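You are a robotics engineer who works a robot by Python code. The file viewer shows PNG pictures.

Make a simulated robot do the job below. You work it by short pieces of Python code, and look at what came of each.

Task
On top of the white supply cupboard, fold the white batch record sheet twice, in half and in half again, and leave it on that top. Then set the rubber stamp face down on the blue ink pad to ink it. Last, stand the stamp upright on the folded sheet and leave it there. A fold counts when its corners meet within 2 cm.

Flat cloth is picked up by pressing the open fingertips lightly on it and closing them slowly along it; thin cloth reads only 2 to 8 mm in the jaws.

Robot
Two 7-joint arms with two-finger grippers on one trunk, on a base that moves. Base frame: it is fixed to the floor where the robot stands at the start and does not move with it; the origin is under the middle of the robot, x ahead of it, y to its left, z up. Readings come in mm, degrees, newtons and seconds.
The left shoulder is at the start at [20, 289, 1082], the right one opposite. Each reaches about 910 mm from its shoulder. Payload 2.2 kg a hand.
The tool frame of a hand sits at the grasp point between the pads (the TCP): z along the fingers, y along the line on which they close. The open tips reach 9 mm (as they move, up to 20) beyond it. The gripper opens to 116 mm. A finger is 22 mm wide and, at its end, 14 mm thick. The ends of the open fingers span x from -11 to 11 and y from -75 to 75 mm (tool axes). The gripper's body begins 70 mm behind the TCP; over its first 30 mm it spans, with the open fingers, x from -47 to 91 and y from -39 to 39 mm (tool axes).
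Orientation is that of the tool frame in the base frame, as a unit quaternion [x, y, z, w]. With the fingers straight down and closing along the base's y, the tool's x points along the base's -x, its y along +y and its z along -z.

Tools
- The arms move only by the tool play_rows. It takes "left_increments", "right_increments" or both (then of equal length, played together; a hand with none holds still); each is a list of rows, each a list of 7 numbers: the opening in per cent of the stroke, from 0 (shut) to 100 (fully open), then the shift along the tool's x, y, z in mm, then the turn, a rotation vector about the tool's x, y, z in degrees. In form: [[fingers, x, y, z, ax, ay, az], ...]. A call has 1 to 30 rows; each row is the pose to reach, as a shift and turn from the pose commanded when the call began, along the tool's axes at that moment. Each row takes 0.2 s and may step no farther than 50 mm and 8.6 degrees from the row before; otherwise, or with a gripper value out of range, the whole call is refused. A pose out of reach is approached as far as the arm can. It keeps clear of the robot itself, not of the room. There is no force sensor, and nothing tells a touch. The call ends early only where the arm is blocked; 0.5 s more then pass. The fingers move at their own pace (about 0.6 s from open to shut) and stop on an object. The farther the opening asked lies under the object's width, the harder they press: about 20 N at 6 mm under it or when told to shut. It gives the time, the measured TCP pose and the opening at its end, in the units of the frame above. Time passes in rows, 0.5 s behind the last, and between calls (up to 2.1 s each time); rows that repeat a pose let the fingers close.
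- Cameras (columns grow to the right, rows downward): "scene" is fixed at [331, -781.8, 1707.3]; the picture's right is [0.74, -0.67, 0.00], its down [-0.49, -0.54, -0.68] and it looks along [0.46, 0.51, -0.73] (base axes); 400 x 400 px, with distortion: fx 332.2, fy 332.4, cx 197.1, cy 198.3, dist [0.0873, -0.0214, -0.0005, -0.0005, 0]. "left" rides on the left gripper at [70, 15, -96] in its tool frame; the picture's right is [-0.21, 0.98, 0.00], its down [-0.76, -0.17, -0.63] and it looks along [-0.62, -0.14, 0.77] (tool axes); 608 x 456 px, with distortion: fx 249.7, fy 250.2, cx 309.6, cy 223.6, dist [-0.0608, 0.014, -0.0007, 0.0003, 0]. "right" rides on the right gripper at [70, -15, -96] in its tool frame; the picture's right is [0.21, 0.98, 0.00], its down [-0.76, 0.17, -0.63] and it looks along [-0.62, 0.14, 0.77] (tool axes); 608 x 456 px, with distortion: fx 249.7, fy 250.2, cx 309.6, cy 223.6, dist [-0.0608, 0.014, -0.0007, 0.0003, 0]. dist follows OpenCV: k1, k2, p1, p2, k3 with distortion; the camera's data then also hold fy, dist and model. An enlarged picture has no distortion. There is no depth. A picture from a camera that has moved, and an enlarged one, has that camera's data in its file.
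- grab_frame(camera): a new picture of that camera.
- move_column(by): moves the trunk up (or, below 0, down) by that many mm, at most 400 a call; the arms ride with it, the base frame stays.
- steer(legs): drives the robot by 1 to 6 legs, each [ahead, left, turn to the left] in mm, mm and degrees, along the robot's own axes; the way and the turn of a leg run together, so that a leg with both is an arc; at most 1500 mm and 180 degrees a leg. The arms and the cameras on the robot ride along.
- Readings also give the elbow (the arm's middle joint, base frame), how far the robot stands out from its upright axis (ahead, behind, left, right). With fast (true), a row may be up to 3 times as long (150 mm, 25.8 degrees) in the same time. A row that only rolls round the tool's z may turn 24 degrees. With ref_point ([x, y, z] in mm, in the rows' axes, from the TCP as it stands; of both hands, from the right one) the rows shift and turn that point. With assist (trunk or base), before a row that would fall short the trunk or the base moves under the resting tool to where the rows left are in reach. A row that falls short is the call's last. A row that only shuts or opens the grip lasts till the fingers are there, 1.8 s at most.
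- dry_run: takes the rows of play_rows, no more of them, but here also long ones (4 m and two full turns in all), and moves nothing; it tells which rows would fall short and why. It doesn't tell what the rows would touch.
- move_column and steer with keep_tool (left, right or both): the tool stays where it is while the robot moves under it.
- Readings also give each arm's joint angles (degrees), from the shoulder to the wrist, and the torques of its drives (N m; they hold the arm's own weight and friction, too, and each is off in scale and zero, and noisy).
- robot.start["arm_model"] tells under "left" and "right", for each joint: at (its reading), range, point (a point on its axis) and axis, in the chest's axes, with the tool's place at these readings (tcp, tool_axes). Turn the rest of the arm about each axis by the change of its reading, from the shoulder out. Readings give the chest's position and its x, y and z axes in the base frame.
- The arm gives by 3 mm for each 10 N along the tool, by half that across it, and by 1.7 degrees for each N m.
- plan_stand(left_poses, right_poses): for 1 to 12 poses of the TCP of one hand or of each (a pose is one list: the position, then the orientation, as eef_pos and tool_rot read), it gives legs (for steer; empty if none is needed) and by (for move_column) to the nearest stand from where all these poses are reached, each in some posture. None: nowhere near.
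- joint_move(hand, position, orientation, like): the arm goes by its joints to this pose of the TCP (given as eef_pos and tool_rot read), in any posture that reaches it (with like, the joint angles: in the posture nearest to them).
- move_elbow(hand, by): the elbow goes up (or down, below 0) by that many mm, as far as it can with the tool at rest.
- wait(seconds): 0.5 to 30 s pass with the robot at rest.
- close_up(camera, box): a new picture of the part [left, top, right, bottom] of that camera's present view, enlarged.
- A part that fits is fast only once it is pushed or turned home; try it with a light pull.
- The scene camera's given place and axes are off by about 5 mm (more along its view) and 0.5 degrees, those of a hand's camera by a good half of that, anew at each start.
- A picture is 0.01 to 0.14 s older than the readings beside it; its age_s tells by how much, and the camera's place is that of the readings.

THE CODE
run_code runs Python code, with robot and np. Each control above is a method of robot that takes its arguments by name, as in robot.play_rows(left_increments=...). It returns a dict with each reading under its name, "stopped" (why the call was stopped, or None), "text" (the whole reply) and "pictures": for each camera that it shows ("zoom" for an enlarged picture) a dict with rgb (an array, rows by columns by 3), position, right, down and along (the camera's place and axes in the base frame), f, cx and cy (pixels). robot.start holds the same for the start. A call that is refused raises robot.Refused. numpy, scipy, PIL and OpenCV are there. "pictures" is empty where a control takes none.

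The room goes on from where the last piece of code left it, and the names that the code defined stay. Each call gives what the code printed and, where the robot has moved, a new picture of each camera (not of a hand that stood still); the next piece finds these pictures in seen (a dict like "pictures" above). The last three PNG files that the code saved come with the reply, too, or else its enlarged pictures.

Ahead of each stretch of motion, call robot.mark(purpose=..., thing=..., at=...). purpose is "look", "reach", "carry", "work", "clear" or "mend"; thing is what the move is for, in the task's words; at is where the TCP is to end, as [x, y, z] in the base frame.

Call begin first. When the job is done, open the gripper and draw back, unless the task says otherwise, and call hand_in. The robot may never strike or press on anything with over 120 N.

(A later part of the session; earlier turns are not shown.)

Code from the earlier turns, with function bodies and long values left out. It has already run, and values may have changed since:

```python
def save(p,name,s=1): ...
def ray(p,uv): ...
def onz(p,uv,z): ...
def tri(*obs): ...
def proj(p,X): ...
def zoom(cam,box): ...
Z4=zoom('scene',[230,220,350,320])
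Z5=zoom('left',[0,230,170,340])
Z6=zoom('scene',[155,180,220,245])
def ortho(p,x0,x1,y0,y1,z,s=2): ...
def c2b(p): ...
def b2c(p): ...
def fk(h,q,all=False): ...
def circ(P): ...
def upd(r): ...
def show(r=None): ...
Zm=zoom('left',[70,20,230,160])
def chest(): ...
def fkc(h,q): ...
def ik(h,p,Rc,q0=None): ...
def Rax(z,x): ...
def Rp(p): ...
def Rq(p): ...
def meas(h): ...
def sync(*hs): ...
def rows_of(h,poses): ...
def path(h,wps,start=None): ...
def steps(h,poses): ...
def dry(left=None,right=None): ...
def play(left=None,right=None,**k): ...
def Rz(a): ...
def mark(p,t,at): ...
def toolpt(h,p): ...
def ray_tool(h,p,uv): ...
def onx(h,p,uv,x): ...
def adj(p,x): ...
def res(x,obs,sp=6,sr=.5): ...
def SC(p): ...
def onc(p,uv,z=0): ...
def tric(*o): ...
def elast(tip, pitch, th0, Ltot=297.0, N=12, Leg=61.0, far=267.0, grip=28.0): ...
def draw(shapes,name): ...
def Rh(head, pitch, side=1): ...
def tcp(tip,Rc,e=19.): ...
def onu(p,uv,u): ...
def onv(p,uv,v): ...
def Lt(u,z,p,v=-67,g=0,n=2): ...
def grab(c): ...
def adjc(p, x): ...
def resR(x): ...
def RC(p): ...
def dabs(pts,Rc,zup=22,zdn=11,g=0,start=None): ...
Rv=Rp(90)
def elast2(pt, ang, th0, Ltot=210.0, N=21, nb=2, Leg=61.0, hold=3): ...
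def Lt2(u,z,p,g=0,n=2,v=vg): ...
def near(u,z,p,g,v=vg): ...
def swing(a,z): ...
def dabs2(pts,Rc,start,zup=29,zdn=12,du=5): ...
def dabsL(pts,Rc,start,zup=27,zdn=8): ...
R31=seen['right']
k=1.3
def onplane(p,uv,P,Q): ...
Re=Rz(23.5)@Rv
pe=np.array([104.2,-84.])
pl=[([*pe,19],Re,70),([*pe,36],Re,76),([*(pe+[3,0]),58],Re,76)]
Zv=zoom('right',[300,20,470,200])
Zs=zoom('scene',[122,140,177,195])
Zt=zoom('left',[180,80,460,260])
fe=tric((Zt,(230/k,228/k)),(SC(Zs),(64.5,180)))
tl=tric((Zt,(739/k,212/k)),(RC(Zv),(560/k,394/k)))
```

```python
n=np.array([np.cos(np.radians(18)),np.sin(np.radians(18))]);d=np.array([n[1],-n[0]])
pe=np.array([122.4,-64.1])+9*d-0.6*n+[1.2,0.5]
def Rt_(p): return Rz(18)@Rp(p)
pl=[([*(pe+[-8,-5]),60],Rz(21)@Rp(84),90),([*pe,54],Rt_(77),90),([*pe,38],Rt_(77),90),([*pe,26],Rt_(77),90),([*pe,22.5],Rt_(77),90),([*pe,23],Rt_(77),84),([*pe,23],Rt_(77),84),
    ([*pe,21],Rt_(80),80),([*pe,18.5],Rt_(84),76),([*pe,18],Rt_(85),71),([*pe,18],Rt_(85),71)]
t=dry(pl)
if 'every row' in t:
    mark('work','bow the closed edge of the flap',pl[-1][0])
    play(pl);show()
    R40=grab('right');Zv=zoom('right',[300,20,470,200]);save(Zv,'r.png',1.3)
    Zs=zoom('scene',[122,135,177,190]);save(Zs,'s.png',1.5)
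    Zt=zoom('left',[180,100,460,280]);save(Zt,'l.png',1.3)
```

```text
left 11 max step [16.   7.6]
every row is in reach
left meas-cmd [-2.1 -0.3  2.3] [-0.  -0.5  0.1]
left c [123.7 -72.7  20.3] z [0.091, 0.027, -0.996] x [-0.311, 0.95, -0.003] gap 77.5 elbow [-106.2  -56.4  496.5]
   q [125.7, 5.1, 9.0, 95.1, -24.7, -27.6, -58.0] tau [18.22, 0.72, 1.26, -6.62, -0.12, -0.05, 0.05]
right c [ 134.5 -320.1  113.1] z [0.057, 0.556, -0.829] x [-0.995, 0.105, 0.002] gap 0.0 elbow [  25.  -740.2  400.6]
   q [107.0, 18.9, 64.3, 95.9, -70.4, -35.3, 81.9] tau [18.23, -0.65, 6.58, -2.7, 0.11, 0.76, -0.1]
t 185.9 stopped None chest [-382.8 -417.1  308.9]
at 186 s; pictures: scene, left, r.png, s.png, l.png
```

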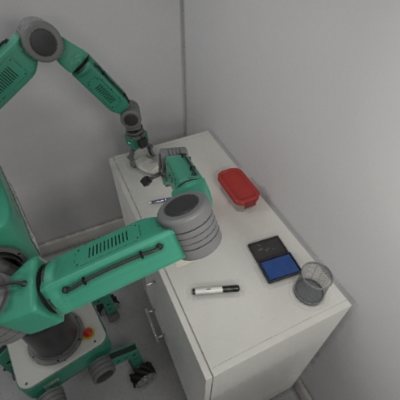

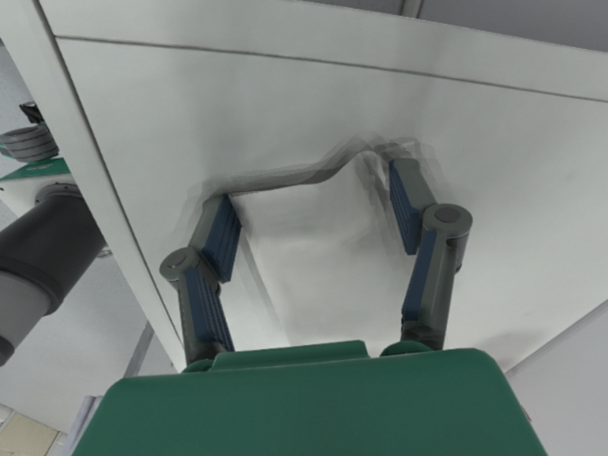

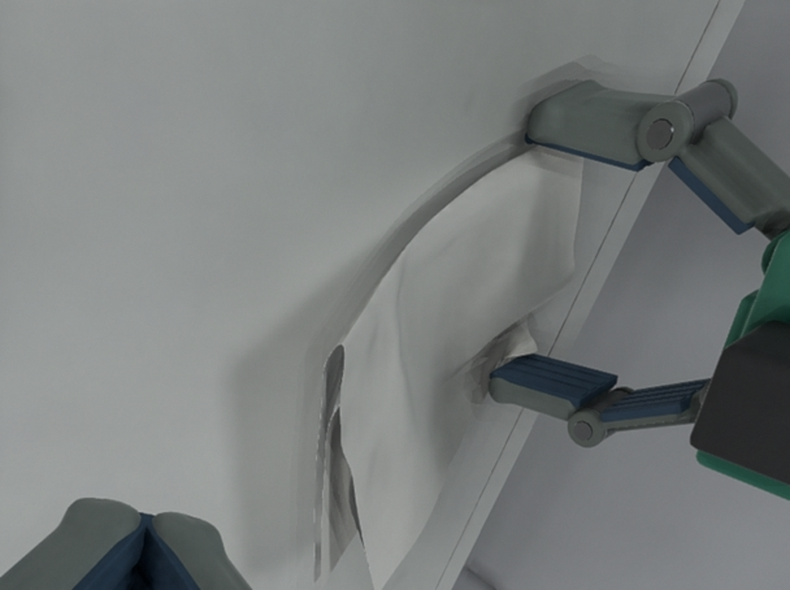

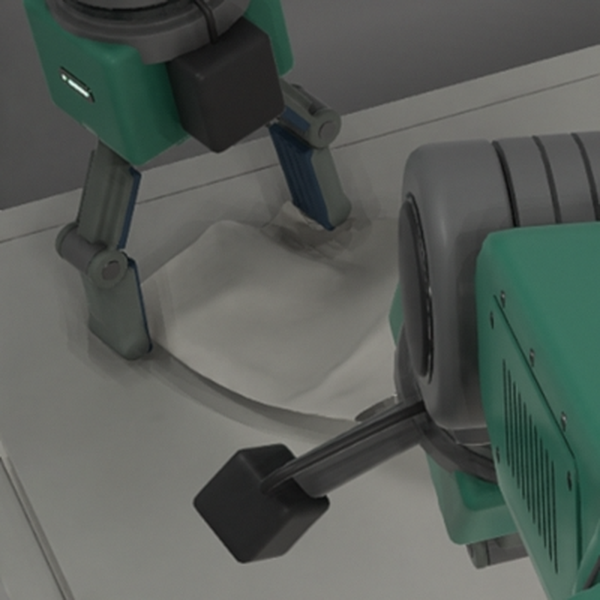

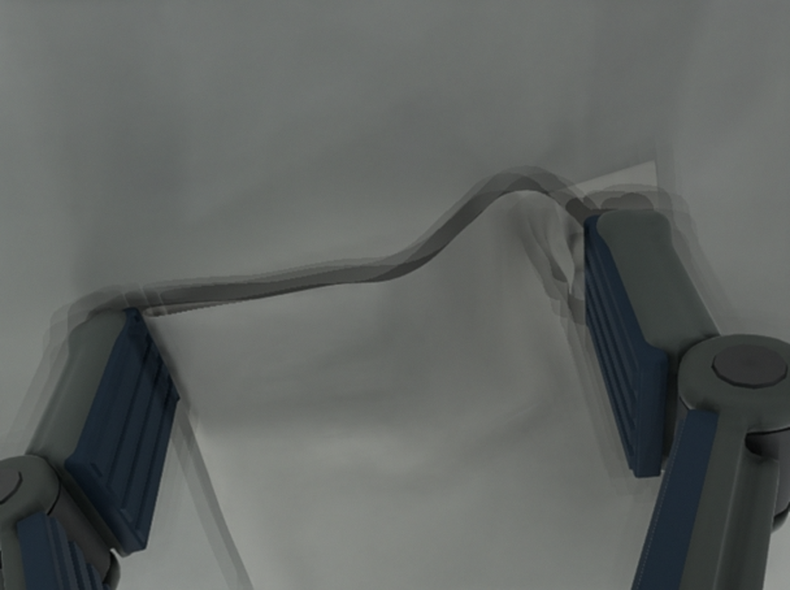

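```python
pl=[([*pe,18],Rt_(85),80),([*pe,19],Rt_(85),90),([*pe,22],Rt_(85),90),([*pe,44],Rt_(87),90),([*(pe+[0,2]),68],Rt_(90),90)]
mark('clear','folded batch record sheet',pl[-1][0])
play(pl);show()
R41=grab('right');Zv=zoom('right',[300,20,470,200]);save(Zv,'r.png',1.3)
Zs=zoom('scene',[122,135,177,190]);save(Zs,'s.png',1.5)
Zt=zoom('left',[180,80,460,300]);save(Zt,'l.png',1.3)
```

```text
left meas-cmd [-0.9 -0.9  1. ] [-0.2 -0.1  0.1]
left c [124.9 -71.3  69. ] z [0.003, -0.004, -1.0] x [-0.311, 0.95, -0.004] gap 103.1 elbow [-122.2  -39.9  514.8]
   q [129.4, 8.5, 12.1, 92.1, -22.8, -40.3, -61.4] tau [19.96, -0.13, 2.25, -8.74, -0.03, 0.02, 0.23]
right c [ 134.7 -319.8  113. ] z [0.057, 0.556, -0.829] x [-0.995, 0.105, 0.002] gap 0.0 elbow [  26.3 -740.9  403.5]
   q [107.0, 19.0, 64.3, 95.9, -70.5, -35.3, 81.9] tau [18.52, -0.61, 6.38, -2.68, 0.11, 0.74, -0.08]
t 188.0 stopped None chest [-382.5 -416.7  308.9]
at 188 s; pictures: scene, left, r.png, s.png, l.png
```

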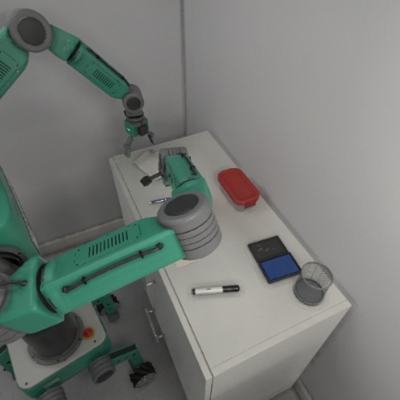

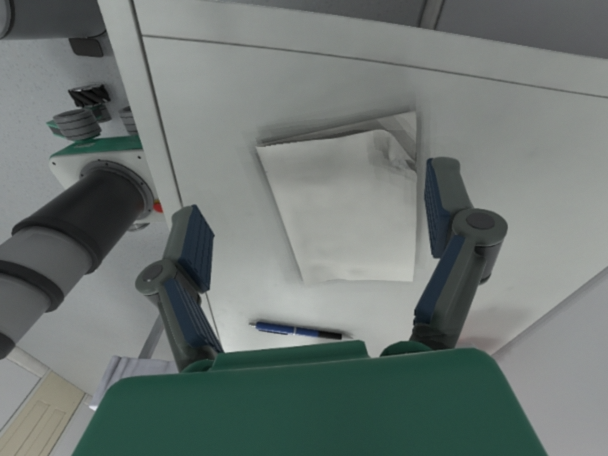

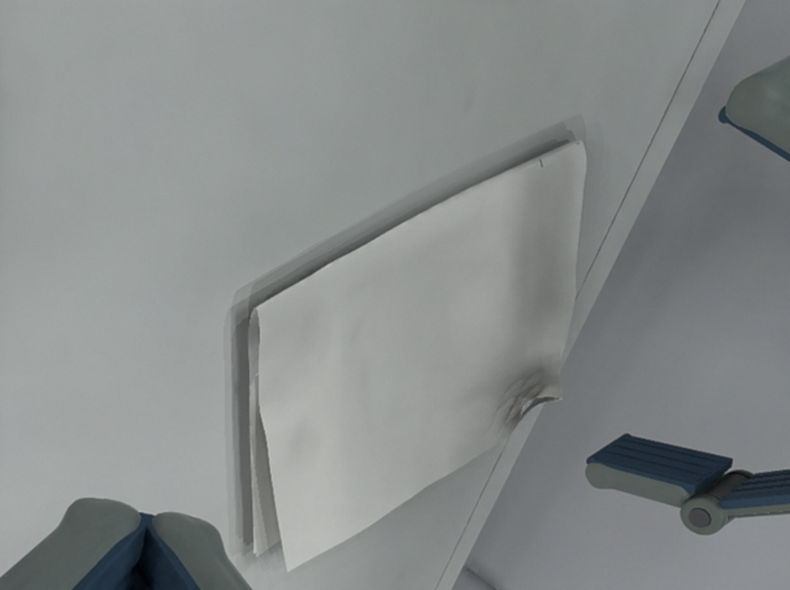

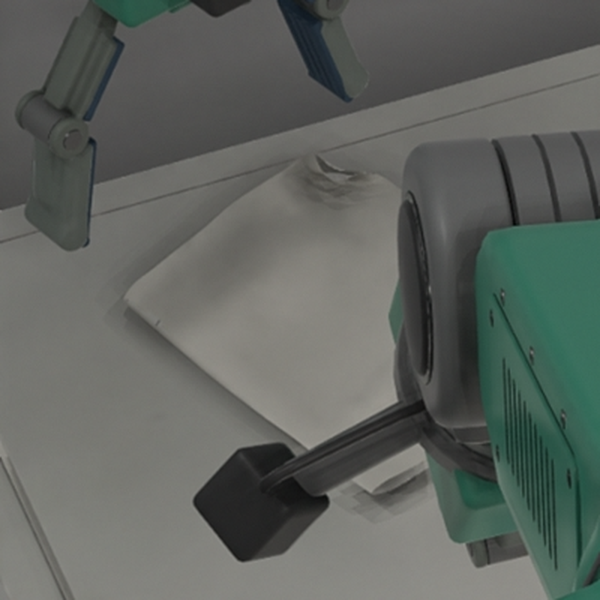

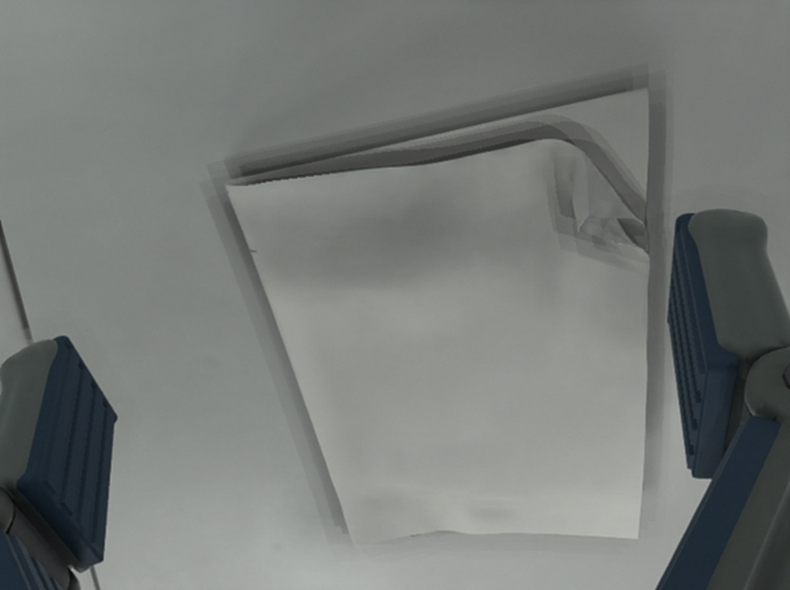

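```python
L41=seen['left']
Za_=zoom('left',[360,105,440,185]);Zb_=zoom('right',[405,115,465,160]);Zc_=zoom('scene',[144,143,162,161])
```

```text
at 188 s; pictures: 303_zoom.png, 304_zoom.png, 305_zoom.png
```

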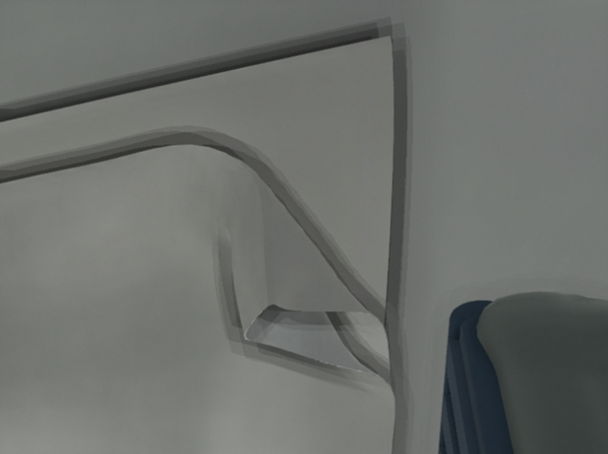

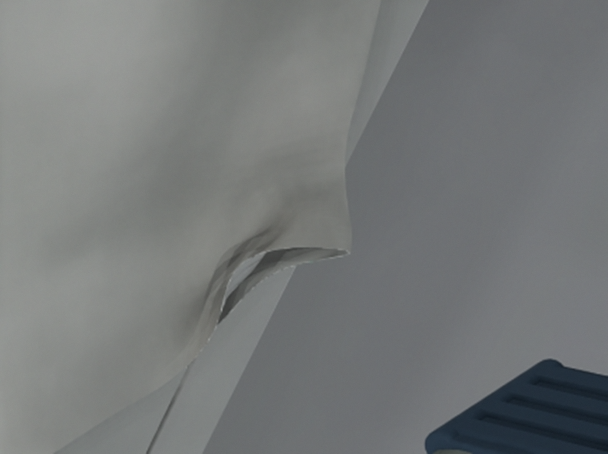

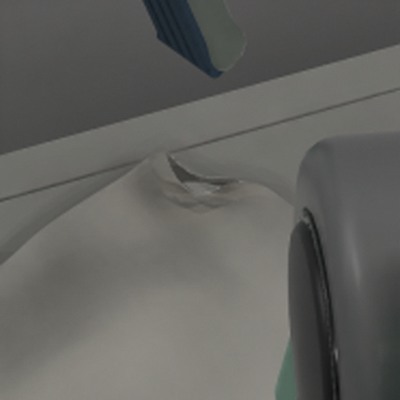

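```python
print('tip',tric((Za_,(385,322)),(RC(Zb_),(351,253))),tric((Za_,(385,322)),(SC(Zc_),(165,150))))
print('valley on left edge',tric((Za_,(190,144)),(RC(Zb_),(345,165))))
print('crinkle',tric((Za_,(244,338)),(RC(Zb_),(232,262))),tric((Za_,(272,305)),(RC(Zb_),(275,250))))
print('far edge rejoin',tric((Za_,(392,385)),(RC(Zb_),(212,335))))
fe=tric((Zt,(227/k,185/k)),(SC(Zs),(82,199)));print('fold end',fe,'bottom-left',onc(Za_,(391,36),3))
print('top-right',tric((Zt,(638/k,538/k)),(RC(Zv),(287/k,572/k))),[onc(RC(Zv),(254/k,553/k),z) for z in (2,5)])
print('fold right end',tric((Zt,(354/k,545/k)),(RC(Zv),(253/k,308/k))))
print('left edge',[onplane(Zt,(a/k,b/k),fe[0][:2],onc(Za_,(391,36),3)[:2]+[0.5,-1.5]) for a,b in [(300,180),(380,168),(450,160),(545,139)]])
```

```text
tip (array([176.1, -53.6,  36.5]), [5.2, 5.2]) (array([174.9, -54.1,  37.2]), [5.9, 5.9])
valley on left edge (array([163.4, -44.2,  22.7]), [1.7, 1.7])
crinkle (array([174.4, -63.9,  24.3]), [1.2, 1.2]) (array([173.8, -58.4,  26.7]), [0.1, 0.1])
far edge rejoin (array([186.8, -64.8,  28.2]), [2.4, 2.4])
fold end (array([ 87.7, -69. ,   4.6]), [0.4, 0.4]) bottom-left [186.8 -36.1   3. ]
top-right (array([ 230.4, -175.4,   23.4]), [0.4, 0.4]) [array([ 236.2, -173.3,    2. ]), array([ 233.4, -176.5,    5. ])]
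fold right end (array([ 133.3, -208.2,    8.8]), [0.2, 0.2])
left edge [array([107. , -62.9,  11.9]), array([125.7, -57. ,  14.7]), array([141.1, -52.1,  18.5]), array([161.6, -45.7,  17.6])]
at 188 s; pictures: none, as the robot has not moved
```

```python
A=np.array([87.7,-69.]);n=np.array([np.cos(np.radians(18.4)),np.sin(np.radians(18.4))]);d=np.array([n[1],-n[0]])
def P_(s,z,w=10): return [*(A+s*n+w*d+[1.3,0.5]),z]
Ri=Rz(18.4)@Rp(88.5)
pl=[(P_(41,62),Ri,60),(P_(41,52),Ri,41),(P_(41,44),Ri,41),(P_(41,28),Ri,41),(P_(41,17),Ri,41),(P_(41,14.5),Ri,41),
    (P_(43,14.5),Ri,46),(P_(46.5,14.3),Ri,51),(P_(50,14),Ri,56),(P_(53.5,13.6),Ri,61),(P_(56,13),Rz(18.4)@Rp(90),64),(P_(57,12.5),Rz(18.4)@Rp(90),64)]
t=dry(pl)
if 'every row' in t:
    mark('mend','dog-ear of the folded sheet',pl[-1][0])
    play(pl);show()
    R42=grab('right');Zv=zoom('right',[300,20,470,200]);save(Zv,'r.png',1.3)
    Zs=zoom('scene',[122,135,177,190]);save(Zs,'s.png',1.5)
    Zt=zoom('left',[180,100,460,280]);save(Zt,'l.png',1.3)
```

```text
left 12 max step [16.   1.6]
every row is in reach
left meas-cmd [-1.4 -1.2  4.8] [-0.2 -0.2  0. ]
left c [144.8 -61.2  17.3] z [0.003, -0.004, -1.0] x [-0.316, 0.949, -0.004] gap 72.6 elbow [-93.3 -34.8 470.2]
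   q [120.8, 8.5, 12.0, 84.6, -23.3, -38.9, -62.5] tau [17.7, 1.07, 1.85, -7.69, -0.1, 0.17, 0.0]
right c [ 134.3 -320.2  113.3] z [0.057, 0.556, -0.829] x [-0.995, 0.105, 0.002] gap 0.0 elbow [  26.5 -743.1  401.2]
   q [106.9, 18.9, 64.3, 95.9, -70.4, -35.4, 81.9] tau [18.32, -0.44, 6.68, -2.61, 0.08, 0.76, -0.11]
t 190.9 stopped None chest [-382.9 -418.1  310.3]
at 191 s; pictures: scene, left, r.png, s.png, l.png
```

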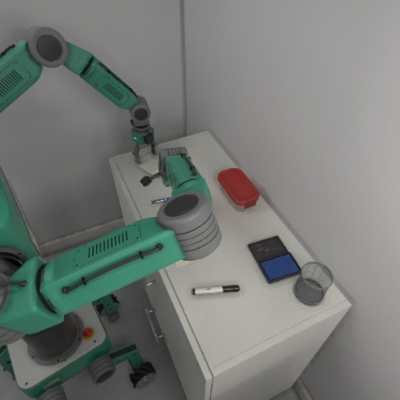

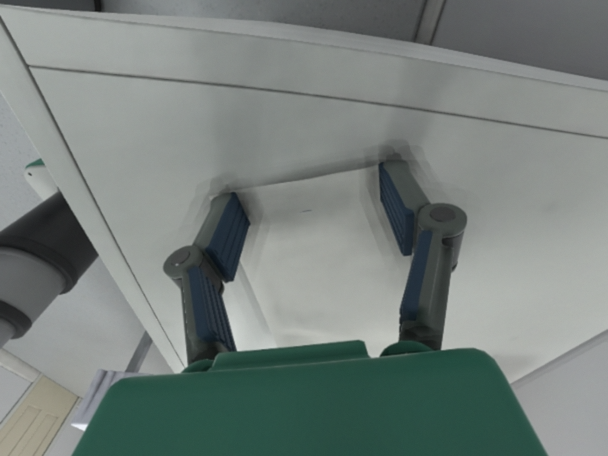

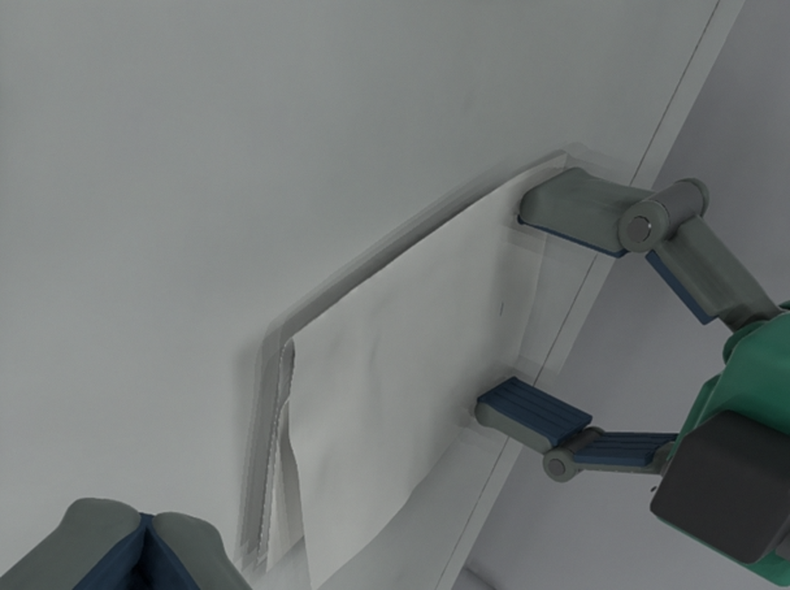

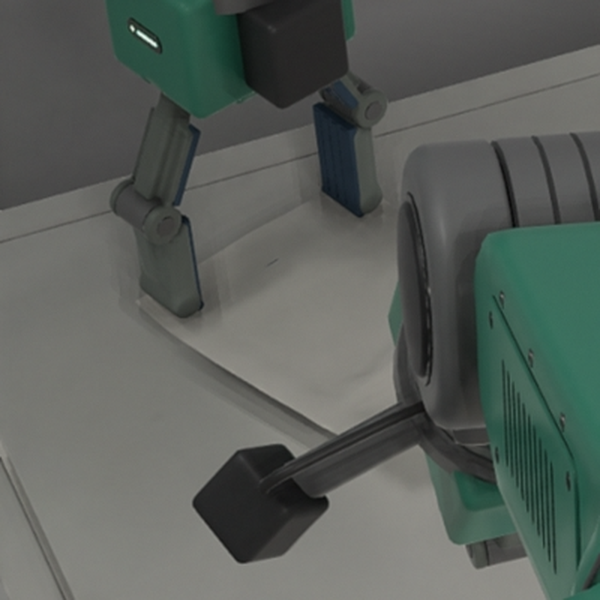

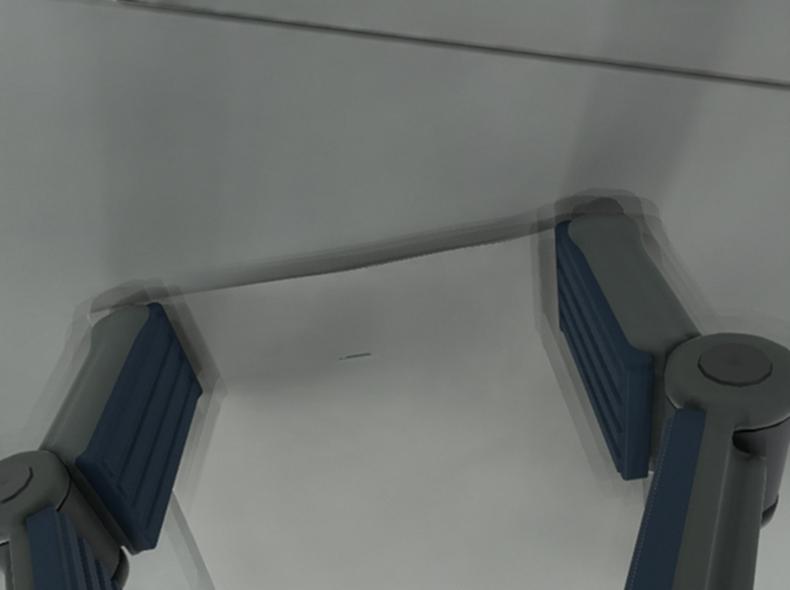

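```python
Rj=Rz(18.4)@Rv
pl=[(P_(57,24),Rj,64),(P_(56,46),Rj,75),(P_(53,70),Rj,88)]
mark('clear','folded batch record sheet',pl[-1][0])
play(pl);show()
R43=grab('right');Zv=zoom('right',[300,30,470,210]);save(Zv,'r.png',1.3)
Zs=zoom('scene',[122,135,177,190]);save(Zs,'s.png',1.5)
Zt=zoom('left',[180,80,460,300]);save(Zt,'l.png',1.3)
```

```text
left meas-cmd [-2.2  0.5  1.2] [-0.4  0.2  0.2]
left c [140.2 -60.8  71.2] z [-0.004, -0.007, -1.0] x [-0.319, 0.948, -0.006] gap 100.1 elbow [-115.   -35.8  508.7]
   q [127.5, 9.2, 12.6, 87.2, -22.5, -43.6, -62.6] tau [20.5, 0.1, 2.17, -10.07, 0.09, -0.04, -0.13]
right c [ 134.2 -319.5  112.6] z [0.057, 0.556, -0.829] x [-0.995, 0.105, 0.002] gap 0.0 elbow [  27.2 -739.1  400.9]
   q [107.0, 19.0, 64.3, 95.9, -70.5, -35.3, 81.9] tau [18.56, -0.29, 6.5, -2.6, 0.09, 0.81, -0.07]
t 192.2 stopped None chest [-380.  -416.2  309.2]
at 192 s; pictures: scene, left, r.png, s.png, l.png
```

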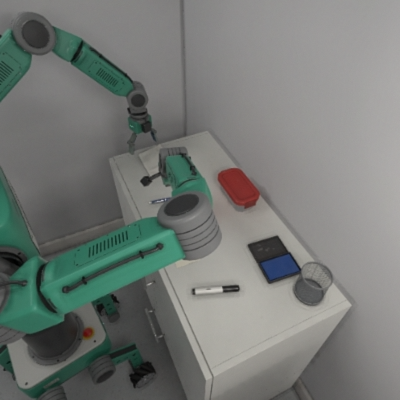

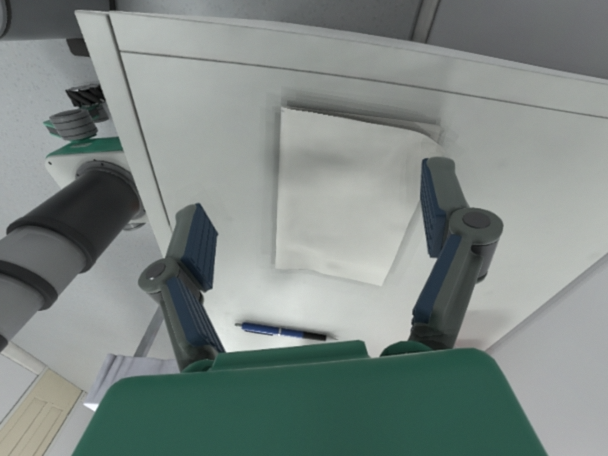

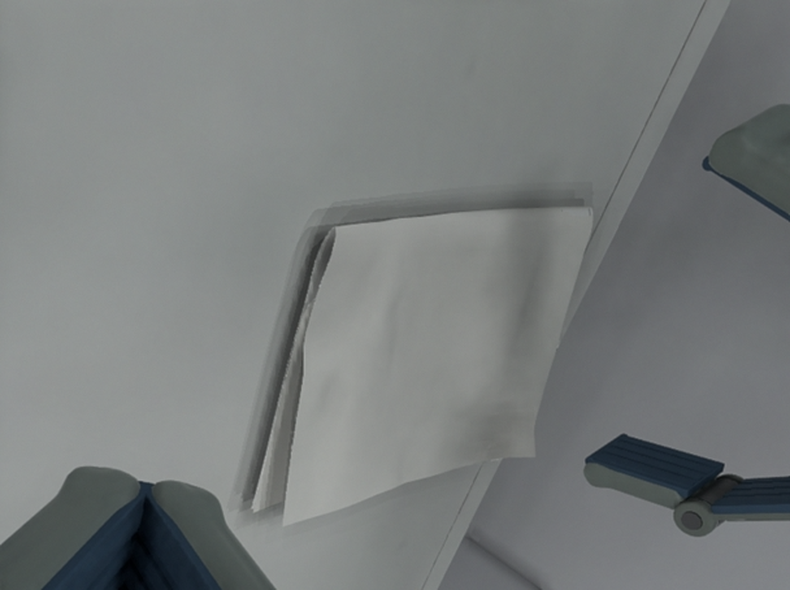

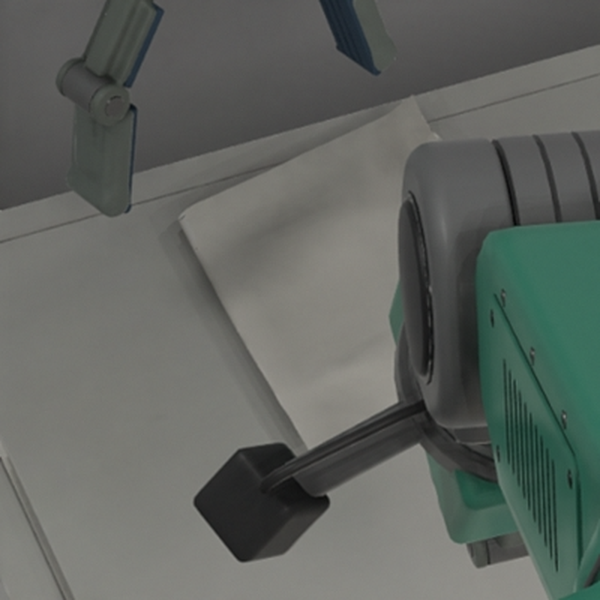

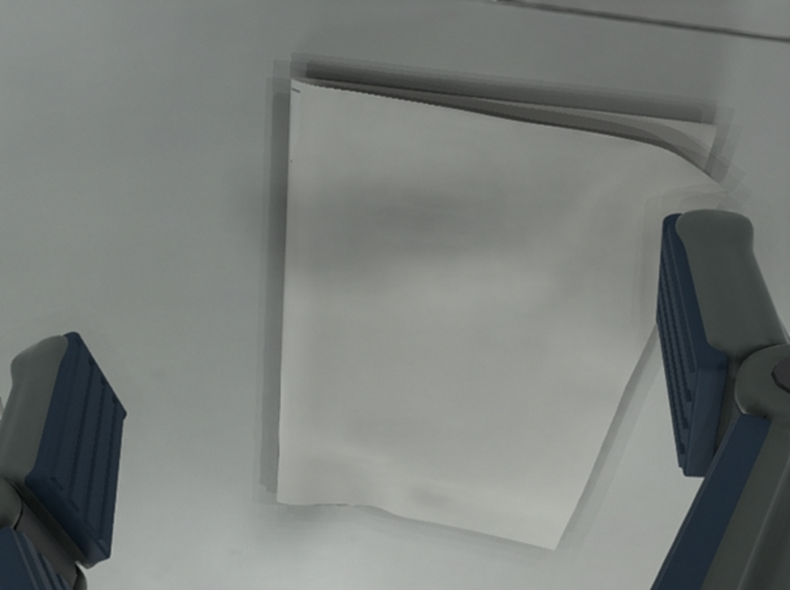

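```python
def K_(a,b): return (a/k,b/k)
print('fold left',tric((Zt,K_(290,79)),(SC(Zs),(119,145)),(RC(Zv),K_(591,208))))
print('fold right',tric((Zt,K_(277,502)),(RC(Zv),K_(334,227))))
print('top-left',tric((Zt,K_(729,190)),(SC(Zs),(276,63)),(RC(Zv),K_(535,457))))
print('top-right',tric((Zt,K_(556,549)),(RC(Zv),K_(283,526))))
print('bottom-left',[onc(Zt,K_(716,125),z) for z in (2,6,10,14)])
print('bottom-right',[onc(RC(Zv),K_(252,511),z) for z in (2,5,8)])
Za_=zoom('left',[380,100,460,170]);Zv2=zoom('right',[335,160,385,200])
```

```text
fold left (array([120.8, -34.3,   4.9]), [0.4, 0.2, 0.6])
fold right (array([ 120.8, -180.3,    9.6]), [0.3, 0.3])
top-left (array([216.1, -38.5,  34.3]), [0.6, 0.7, 0.5])
top-right (array([ 223.3, -179.4,   23. ]), [0.1, 0.1])
bottom-left [array([225.9, -34.5,   2. ]), array([223.7, -33.4,   6. ]), array([221.5, -32.4,  10. ]), array([219.3, -31.3,  14. ])]
bottom-right [array([ 230.3, -176.1,    2. ]), array([ 227.6, -179.3,    5. ]), array([ 224.9, -182.4,    8. ])]
at 192 s; pictures: 319_zoom.png, 320_zoom.png
```

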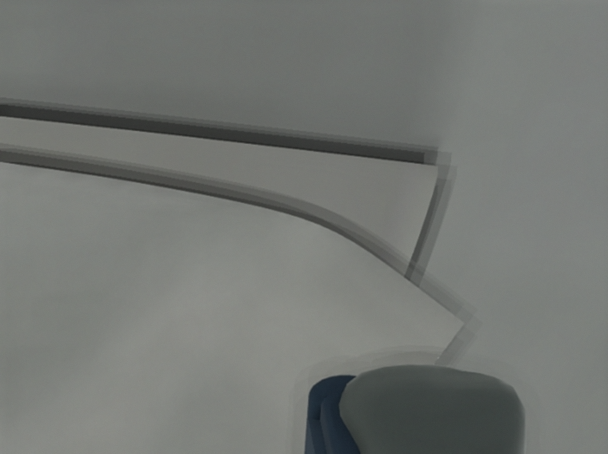

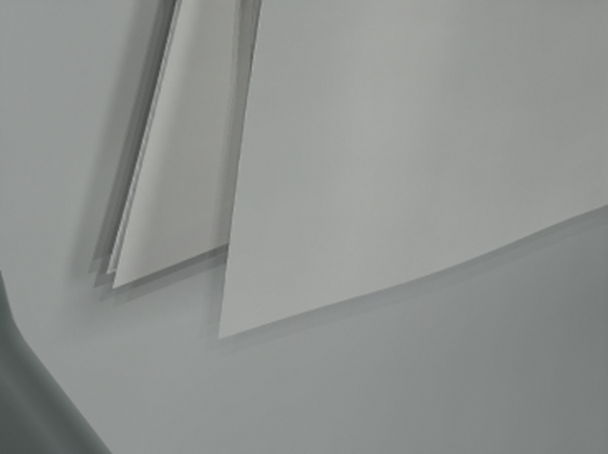

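```python
pq=np.array([206.,-42.5])
pl=path('left',[(3,[*(pq+[-4,0]),62],Rv,22),(2,[*(pq+[-4,0]),44],Rv,22),(2,[*(pq+[-1,0]),26],Rv,22),(1,[*pq,17],Rv,22),(1,[*pq,14.5],Rv,22)])
pl=[(p,Rc,22) for p,Rc,g in pl]
t=dry(pl)
if 'every row' in t:
    mark('mend','dog-ear of the folded sheet',pl[-1][0])
    play(pl);show()
    Zt=zoom('left',[200,120,400,270]);save(Zt,'l.png',1.3)
    Zv=zoom('right',[350,70,490,190]);save(Zv,'r.png',1.3)
```

```text
left 9 max step [31.   6.1]
every row is in reach
left meas-cmd [-2.   0.1  4.7] [-0.1 -0.2 -0.1]
left c [204.  -42.4  19.2] z [0.003, -0.002, -1.0] x [0.001, 1.0, -0.002] gap 24.8 elbow [-78.  -25.1 423. ]
   q [112.7, 10.5, 18.1, 66.6, -27.2, -50.2, -82.9] tau [19.63, -0.24, 2.5, -8.9, -0.02, 0.28, -0.06]
right c [ 134.1 -319.4  113.7] z [0.057, 0.556, -0.829] x [-0.995, 0.105, 0.002] gap 0.0 elbow [  27.2 -739.1  400.9]
   q [107.0, 19.0, 64.3, 96.0, -70.5, -35.3, 82.0] tau [18.34, -0.58, 6.5, -2.79, 0.16, 0.75, -0.14]
t 194.3 stopped None chest [-382.4 -417.8  310. ]
at 195 s; pictures: scene, left, l.png, r.png
```

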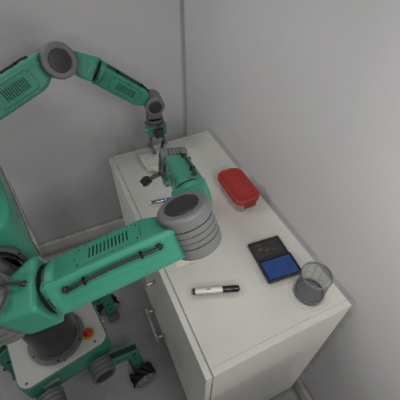

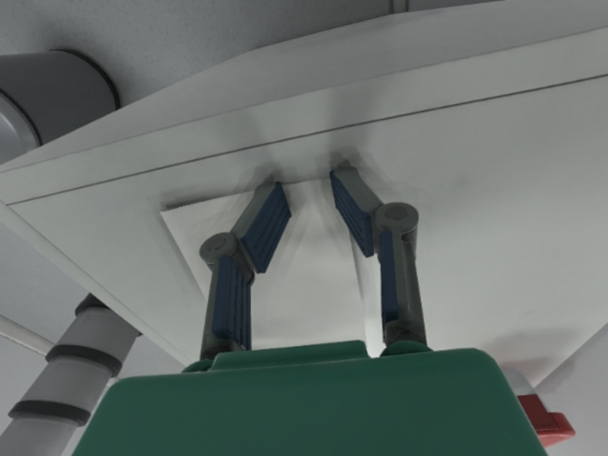

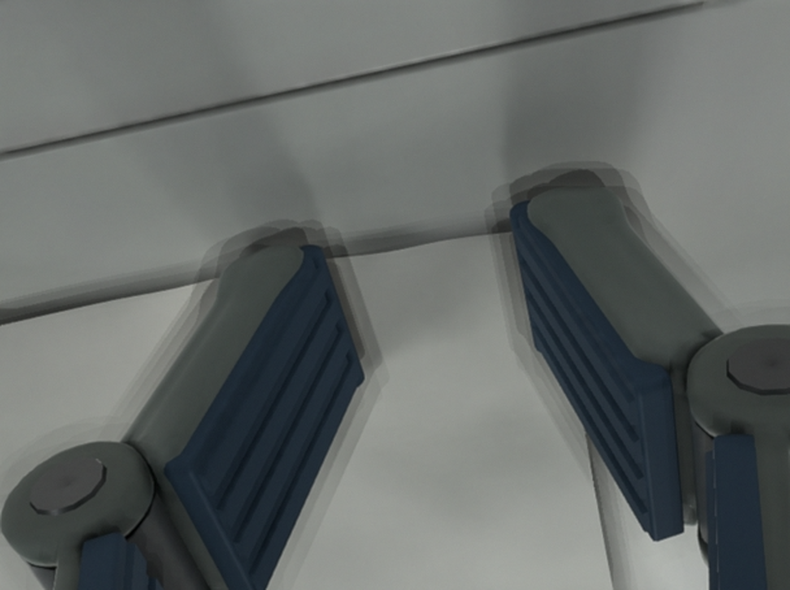

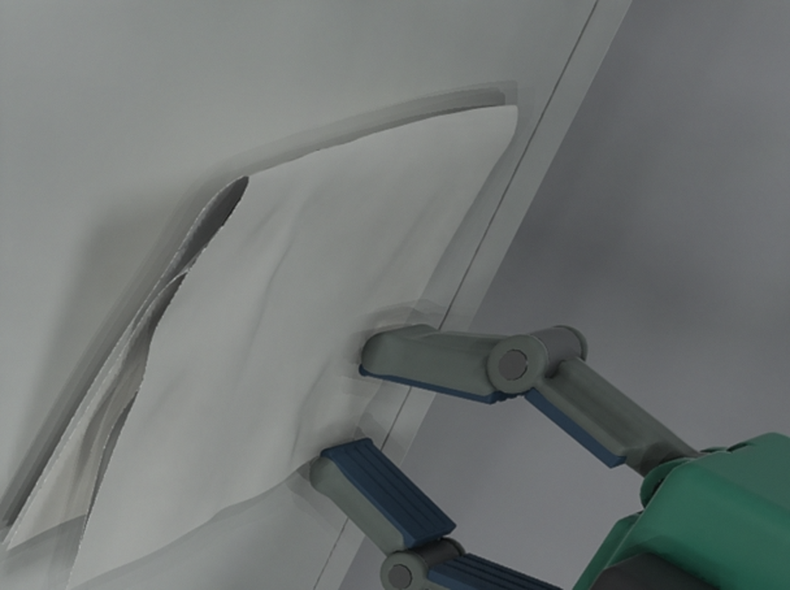

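```python
mark('mend','dog-ear of the folded sheet',[*pq,14.5])
play([([*pq,14.5],Rv,16),([*pq,14.5],Rv,16)]);show()
Zt=zoom('left',[200,120,400,270]);save(Zt,'l.png',1.3)
Zv=zoom('right',[350,70,490,190]);save(Zv,'r.png',1.3)
```

```text
left meas-cmd [-1.6 -0.2  4.4] [-0.2  0.1 -0.2]
left c [204.4 -42.7  18.9] z [-0.002, -0.003, -1.0] x [0.003, 1.0, -0.003] gap 14.6 elbow [-78.7 -24.9 421.5]
   q [112.5, 10.5, 18.2, 66.2, -27.1, -50.6, -83.1] tau [19.99, 0.16, 1.85, -8.14, -0.1, 0.17, -0.04]
right c [ 134.3 -319.3  113.4] z [0.057, 0.556, -0.829] x [-0.995, 0.105, 0.002] gap 0.0 elbow [  27.2 -739.1  400.9]
   q [107.0, 18.9, 64.3, 95.9, -70.5, -35.3, 81.9] tau [18.91, -0.27, 6.58, -2.35, 0.12, 0.79, -0.08]
t 195.6 stopped None chest [-382.4 -417.8  309.9]
at 196 s; pictures: scene, left, l.png, r.png
```

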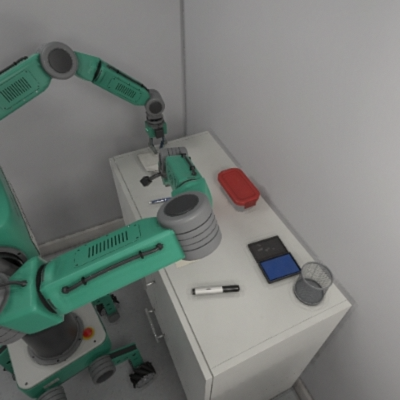

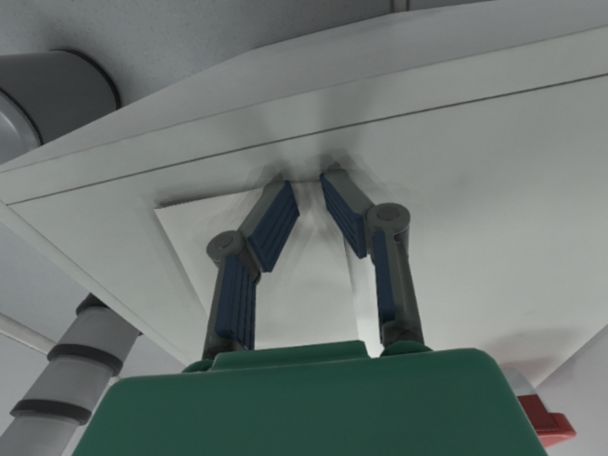

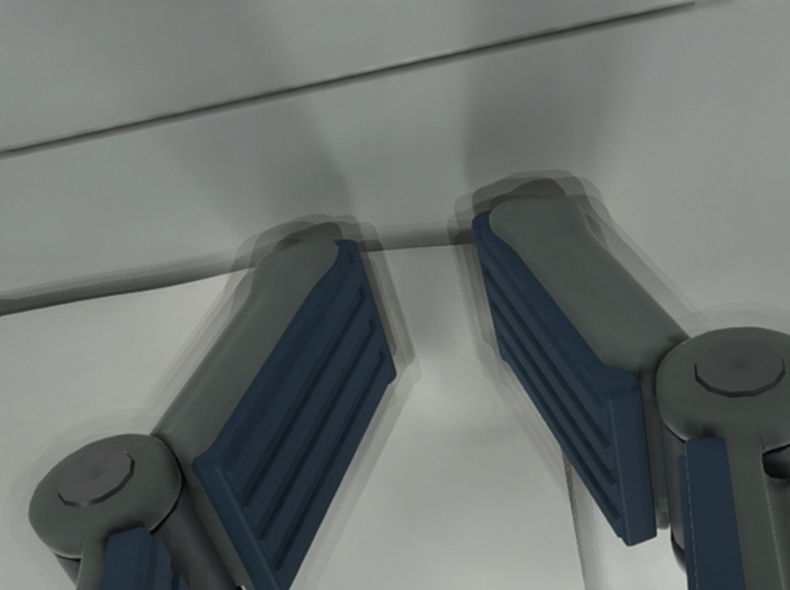

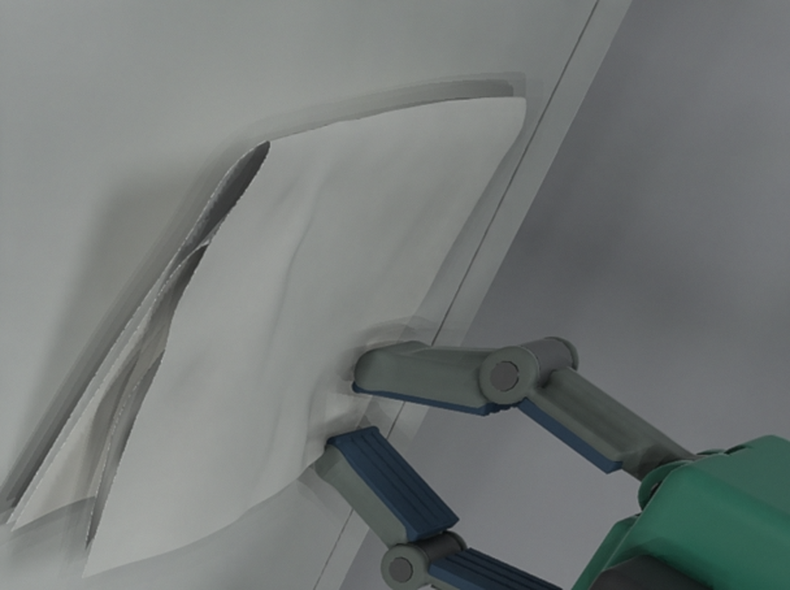

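```python
pl=[([*pq,z],Rv,16) for z in (20,30,44,58)]+[([*(pq+[-10,0]),80],Rv,16)]
mark('clear','folded batch record sheet',pl[-1][0])
play(pl);show()
R44=grab('right');Zv=zoom('right',[300,30,470,210]);save(Zv,'r.png',1.3)
Zs=zoom('scene',[122,135,177,190]);save(Zs,'s.png',1.5)
Zt=zoom('left',[160,120,400,300]);save(Zt,'l.png',1.3)
```

```text
left meas-cmd [-0.2 -1.1  1.3] [-0.2 -0.  -0.1]
left c [195.8 -43.6  81.3] z [0.0, -0.003, -1.0] x [0.001, 1.0, -0.003] gap 16.9 elbow [-99.9 -18.4 467.4]
   q [120.8, 11.6, 18.1, 71.6, -26.7, -53.8, -82.5] tau [22.03, 0.65, 2.48, -10.44, 0.03, -0.03, -0.02]
right c [ 134.8 -320.   112.4] z [0.057, 0.556, -0.829] x [-0.995, 0.105, 0.002] gap 0.0 elbow [  27.2 -739.1  400.9]
   q [107.0, 19.0, 64.3, 96.0, -70.5, -35.3, 82.0] tau [18.71, -0.46, 6.45, -2.34, 0.11, 0.77, -0.07]
t 197.2 stopped None chest [-380.6 -416.3  310. ]
at 197 s; pictures: scene, left, r.png, s.png, l.png
```

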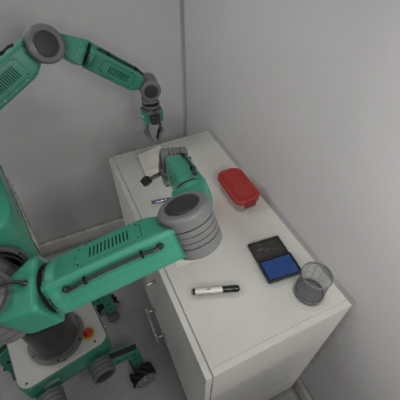

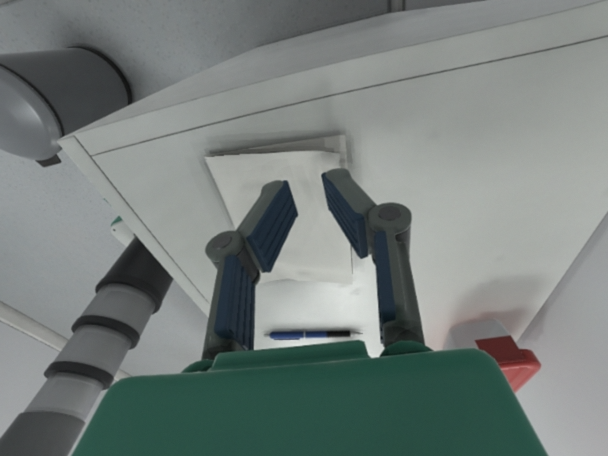

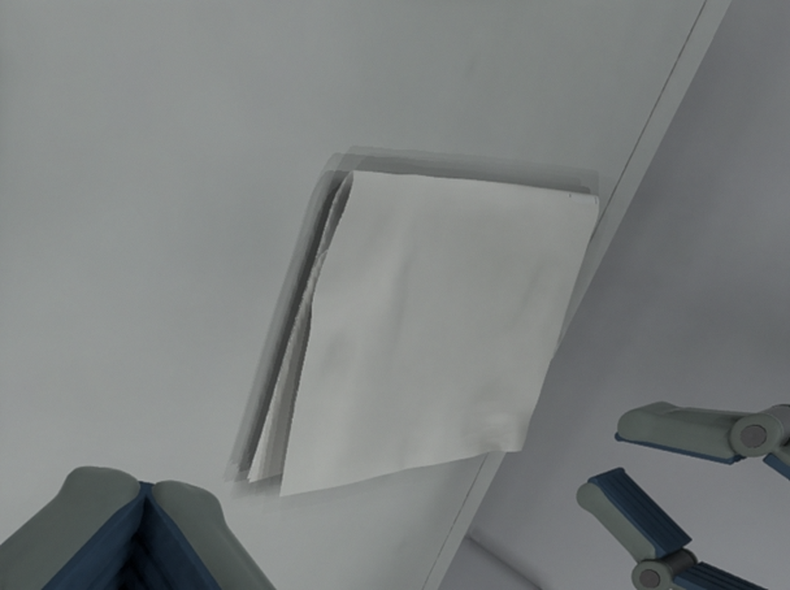

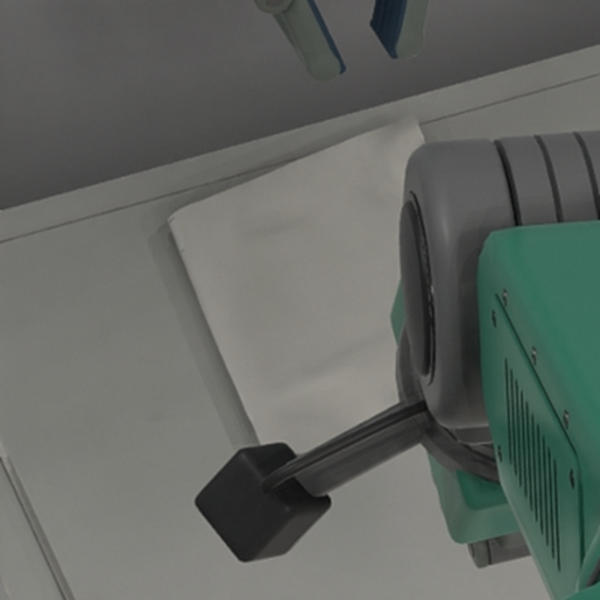

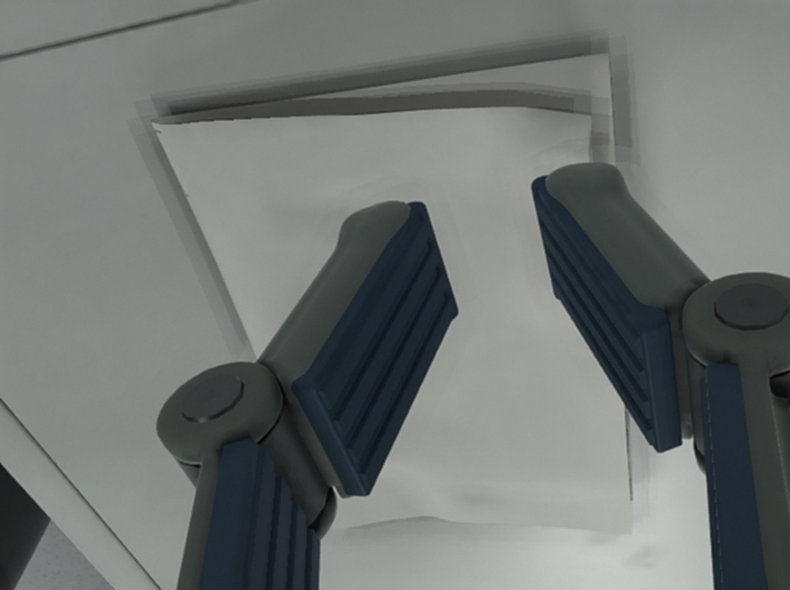

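```python
FLf=tric((Zt,K_(152,122)),(SC(Zs),(112,146)),(RC(Zv),K_(597,195)));print('fold left',FLf)
TL=tric((Zt,K_(591,114)),(SC(Zs),(277,78)),(RC(Zv),K_(521,451)));print('top-left',TL)
TR=tric((Zt,K_(631,533)),(RC(Zv),K_(281,495)));print('top-right',TR)
for z in (2,5,8):
    b=onc(Zt,K_(608,54),z);print('bottom-left',b,round(np.linalg.norm(b-FLf[0]),1),round(np.linalg.norm(b-TL[0]),1))
BR=tric((Zt,K_(633,500)),(RC(Zv),K_(249,481)));print('bottom-right',BR,np.linalg.norm(BR[0]-TR[0]))
print('fold right',onc(RC(Zv),K_(352,171),9))
```

```text
fold left (array([116.8, -32.3,   4. ]), [0.6, 0.2, 0.4])
top-left (array([214.6, -41.9,  27.4]), [0.5, 0.8, 1.2])
top-right (array([ 207.6, -184.6,   22.1]), [0.6, 0.6])
bottom-left [220.6 -40.1   2. ] 104.2 26.2
bottom-left [220.5 -38.9   5. ] 103.9 23.3
bottom-left [220.3 -37.8   8. ] 103.7 20.6
bottom-right (array([ 209.9, -187.3,    7.1]), [0.6, 0.6]) 15.370254262357609
fold right [ 106.2 -178.4    9. ]
at 197 s; pictures: none, as the robot has not moved
```

```python
Zst=zoom('right',[20,120,200,300]);Zss=zoom('scene',[235,225,345,315])
print('knob',tric((RC(R31),(107,248)),(Zm,(151,374)),(SC(Z6),(198,144))))
print('base top corners (left cam)',[onc(Zm,u,21) for u in [(140,288),(200,264),(294,383),(238,408)]])
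print('base top corners (scene)',[onc(SC(Z6),u,21) for u in [(142,211),(176,238),(257,189),(225,160)]])
print('pad',[tric((SC(Z4),a),(Z5,b)) for a,b in [((102,178),(194,208)),((134,236),(103,200)),((235,202),(170,276)),((199,147),(253,280))]])
print('pad (scene, z=11)',[onc(SC(Z4),a,11) for a in [(102,178),(134,236),(235,202),(199,147)]])
print('cup',onc(SC(Z4),(262,270),0),onc(SC(Z4),(291,217),100))
Zpad=zoom('scene',[243,232,305,290])
```

```text
knob (array([ 170.5, -408.1,   63.3]), [2.3, 1.8, 1.5])
base top corners (left cam) [array([ 145.1, -424.4,   21. ]), array([ 137.4, -391.3,   21. ]), array([ 192. , -376.2,   21. ]), array([ 202.2, -410.6,   21. ])]
base top corners (scene) [array([ 135.9, -405.2,   21. ]), array([ 145. , -430.6,   21. ]), array([ 200.2, -417.7,   21. ]), array([ 193.2, -390.6,   21. ])]
pad [(array([ 286.4, -681.4,   14.3]), [0.4, 0.4]), (array([ 280.2, -741.8,   14.5]), [1.0, 1.0]), (array([ 378.6, -753. ,   15.7]), [0.3, 0.3]), (array([ 384.2, -692.3,   14.2]), [0.7, 0.7])]
pad (scene, z=11) [array([ 287.6, -680.1,   11. ]), array([ 280.8, -741. ,   11. ]), array([ 381. , -751.4,   11. ]), array([ 386.8, -690.4,   11. ])]
cup [ 367.2 -811.     0. ] [ 360.7 -815.   100. ]
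at 197 s; pictures: 336_zoom.png, 337_zoom.png, 338_zoom.png
```

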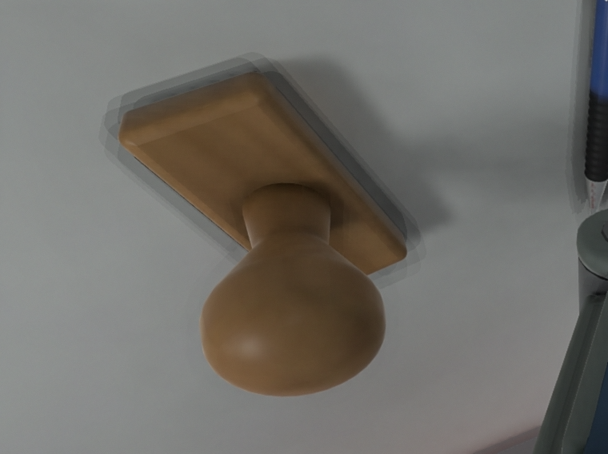

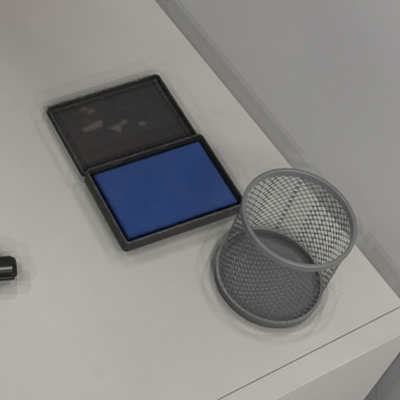

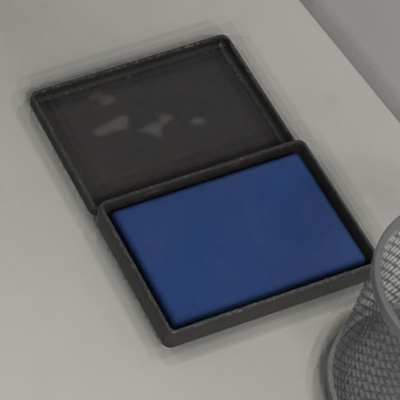

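```python
def Rs(head,pitch=52):  # jaws level, camera under the hand
    a=np.radians(head);b=np.radians(pitch)
    return Rax([np.cos(a)*np.cos(b),np.sin(a)*np.cos(b),-np.sin(b)],[0,0,-1])
o,dv=ray(RC(Zst),(293,325));dist=np.linalg.norm(c2b([170,-407,63])-o);print('knob dia',185/Zst['f']*((c2b([170,-407,63])-o)@Zst['along']))
print('base',[onc(RC(Zst),u,z) for u,z in [((122,143),19),((262,103),19),((406,256),19),((255,73),4),((125,115),4)]])
print('knob',tric((RC(Zst),(293,322)),(Zm,(151,374)),(SC(Z6),(198,144))))
test=[([143,-414,98],Rs(14),55),([170,-407,63],Rs(14),55),([170,-407,130],Rs(14),0),([320,-712,130],Rs(-6.5),0),([320,-712,77],Rs(-6.5),0),([320,-712,135],Rs(-6.5),0),([220,-400,150],Rs(35),0),([188,-115,130],Rs(75),0),([188,-108,66],Rs(75),0)]
dry(right=test)
q=None
for p,Rc,g in test:
    q,e,el=ik('right',np.array(p,float),Rc,q);print(p,q,round(e,1),el)
```

```text
knob dia 41.04755578899892
base [array([ 147.6, -430.2,   19. ]), array([ 142.6, -403.6,   19. ]), array([ 197.5, -388.9,   19. ]), array([ 141.8, -404.4,    4. ]), array([ 148.4, -431.3,    4. ])]
knob (array([ 170.5, -408.1,   63.3]), [2.3, 1.8, 1.5])
right 9 max step [339.9  49.8]
every row is in reach
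[143, -414, 98] [ 114.9   16.4   54.5  115.  -122.6  -58.8  107. ] 0.0 [  15.9 -728.5  444.6]
[170, -407, 63] [ 110.2   14.5   52.7  108.5 -125.6  -56.   105.9] 0.0 [  26.3 -715.9  417. ]
[170, -407, 130] [ 117.2   16.7   56.2  110.1 -116.3  -57.    99.6] 0.0 [  10.2 -730.5  458. ]
[320, -712, 130] [ 119.1   45.1   44.5   95.7 -111.8  -48.4   76.6] 0.0 [ -41.1 -902.7  424. ]
[320, -712, 77] [ 113.2   44.3   44.    94.6 -118.4  -45.4   82.2] 0.0 [ -28.4 -897.   399. ]
[320, -712, 135] [ 119.2   45.4   45.3   95.8 -111.4  -49.1   75.9] 0.0 [ -42.3 -904.2  424.2]
[220, -400, 150] [ 115.7   22.3   57.   101.2 -106.9  -40.7   64.5] 0.0 [  10.1 -765.3  446.1]
[188, -115, 130] [ 91.3 -12.5  83.7  48.4 -79.9 -48.1  -8. ] 0.0 [   5.9 -540.5  315.1]
[188, -108, 66] [ 85.1 -15.2  81.7  43.2 -81.2 -44.2 -11.3] 0.0 [  -3.5 -525.6  277.1]
at 197 s; pictures: scene
```

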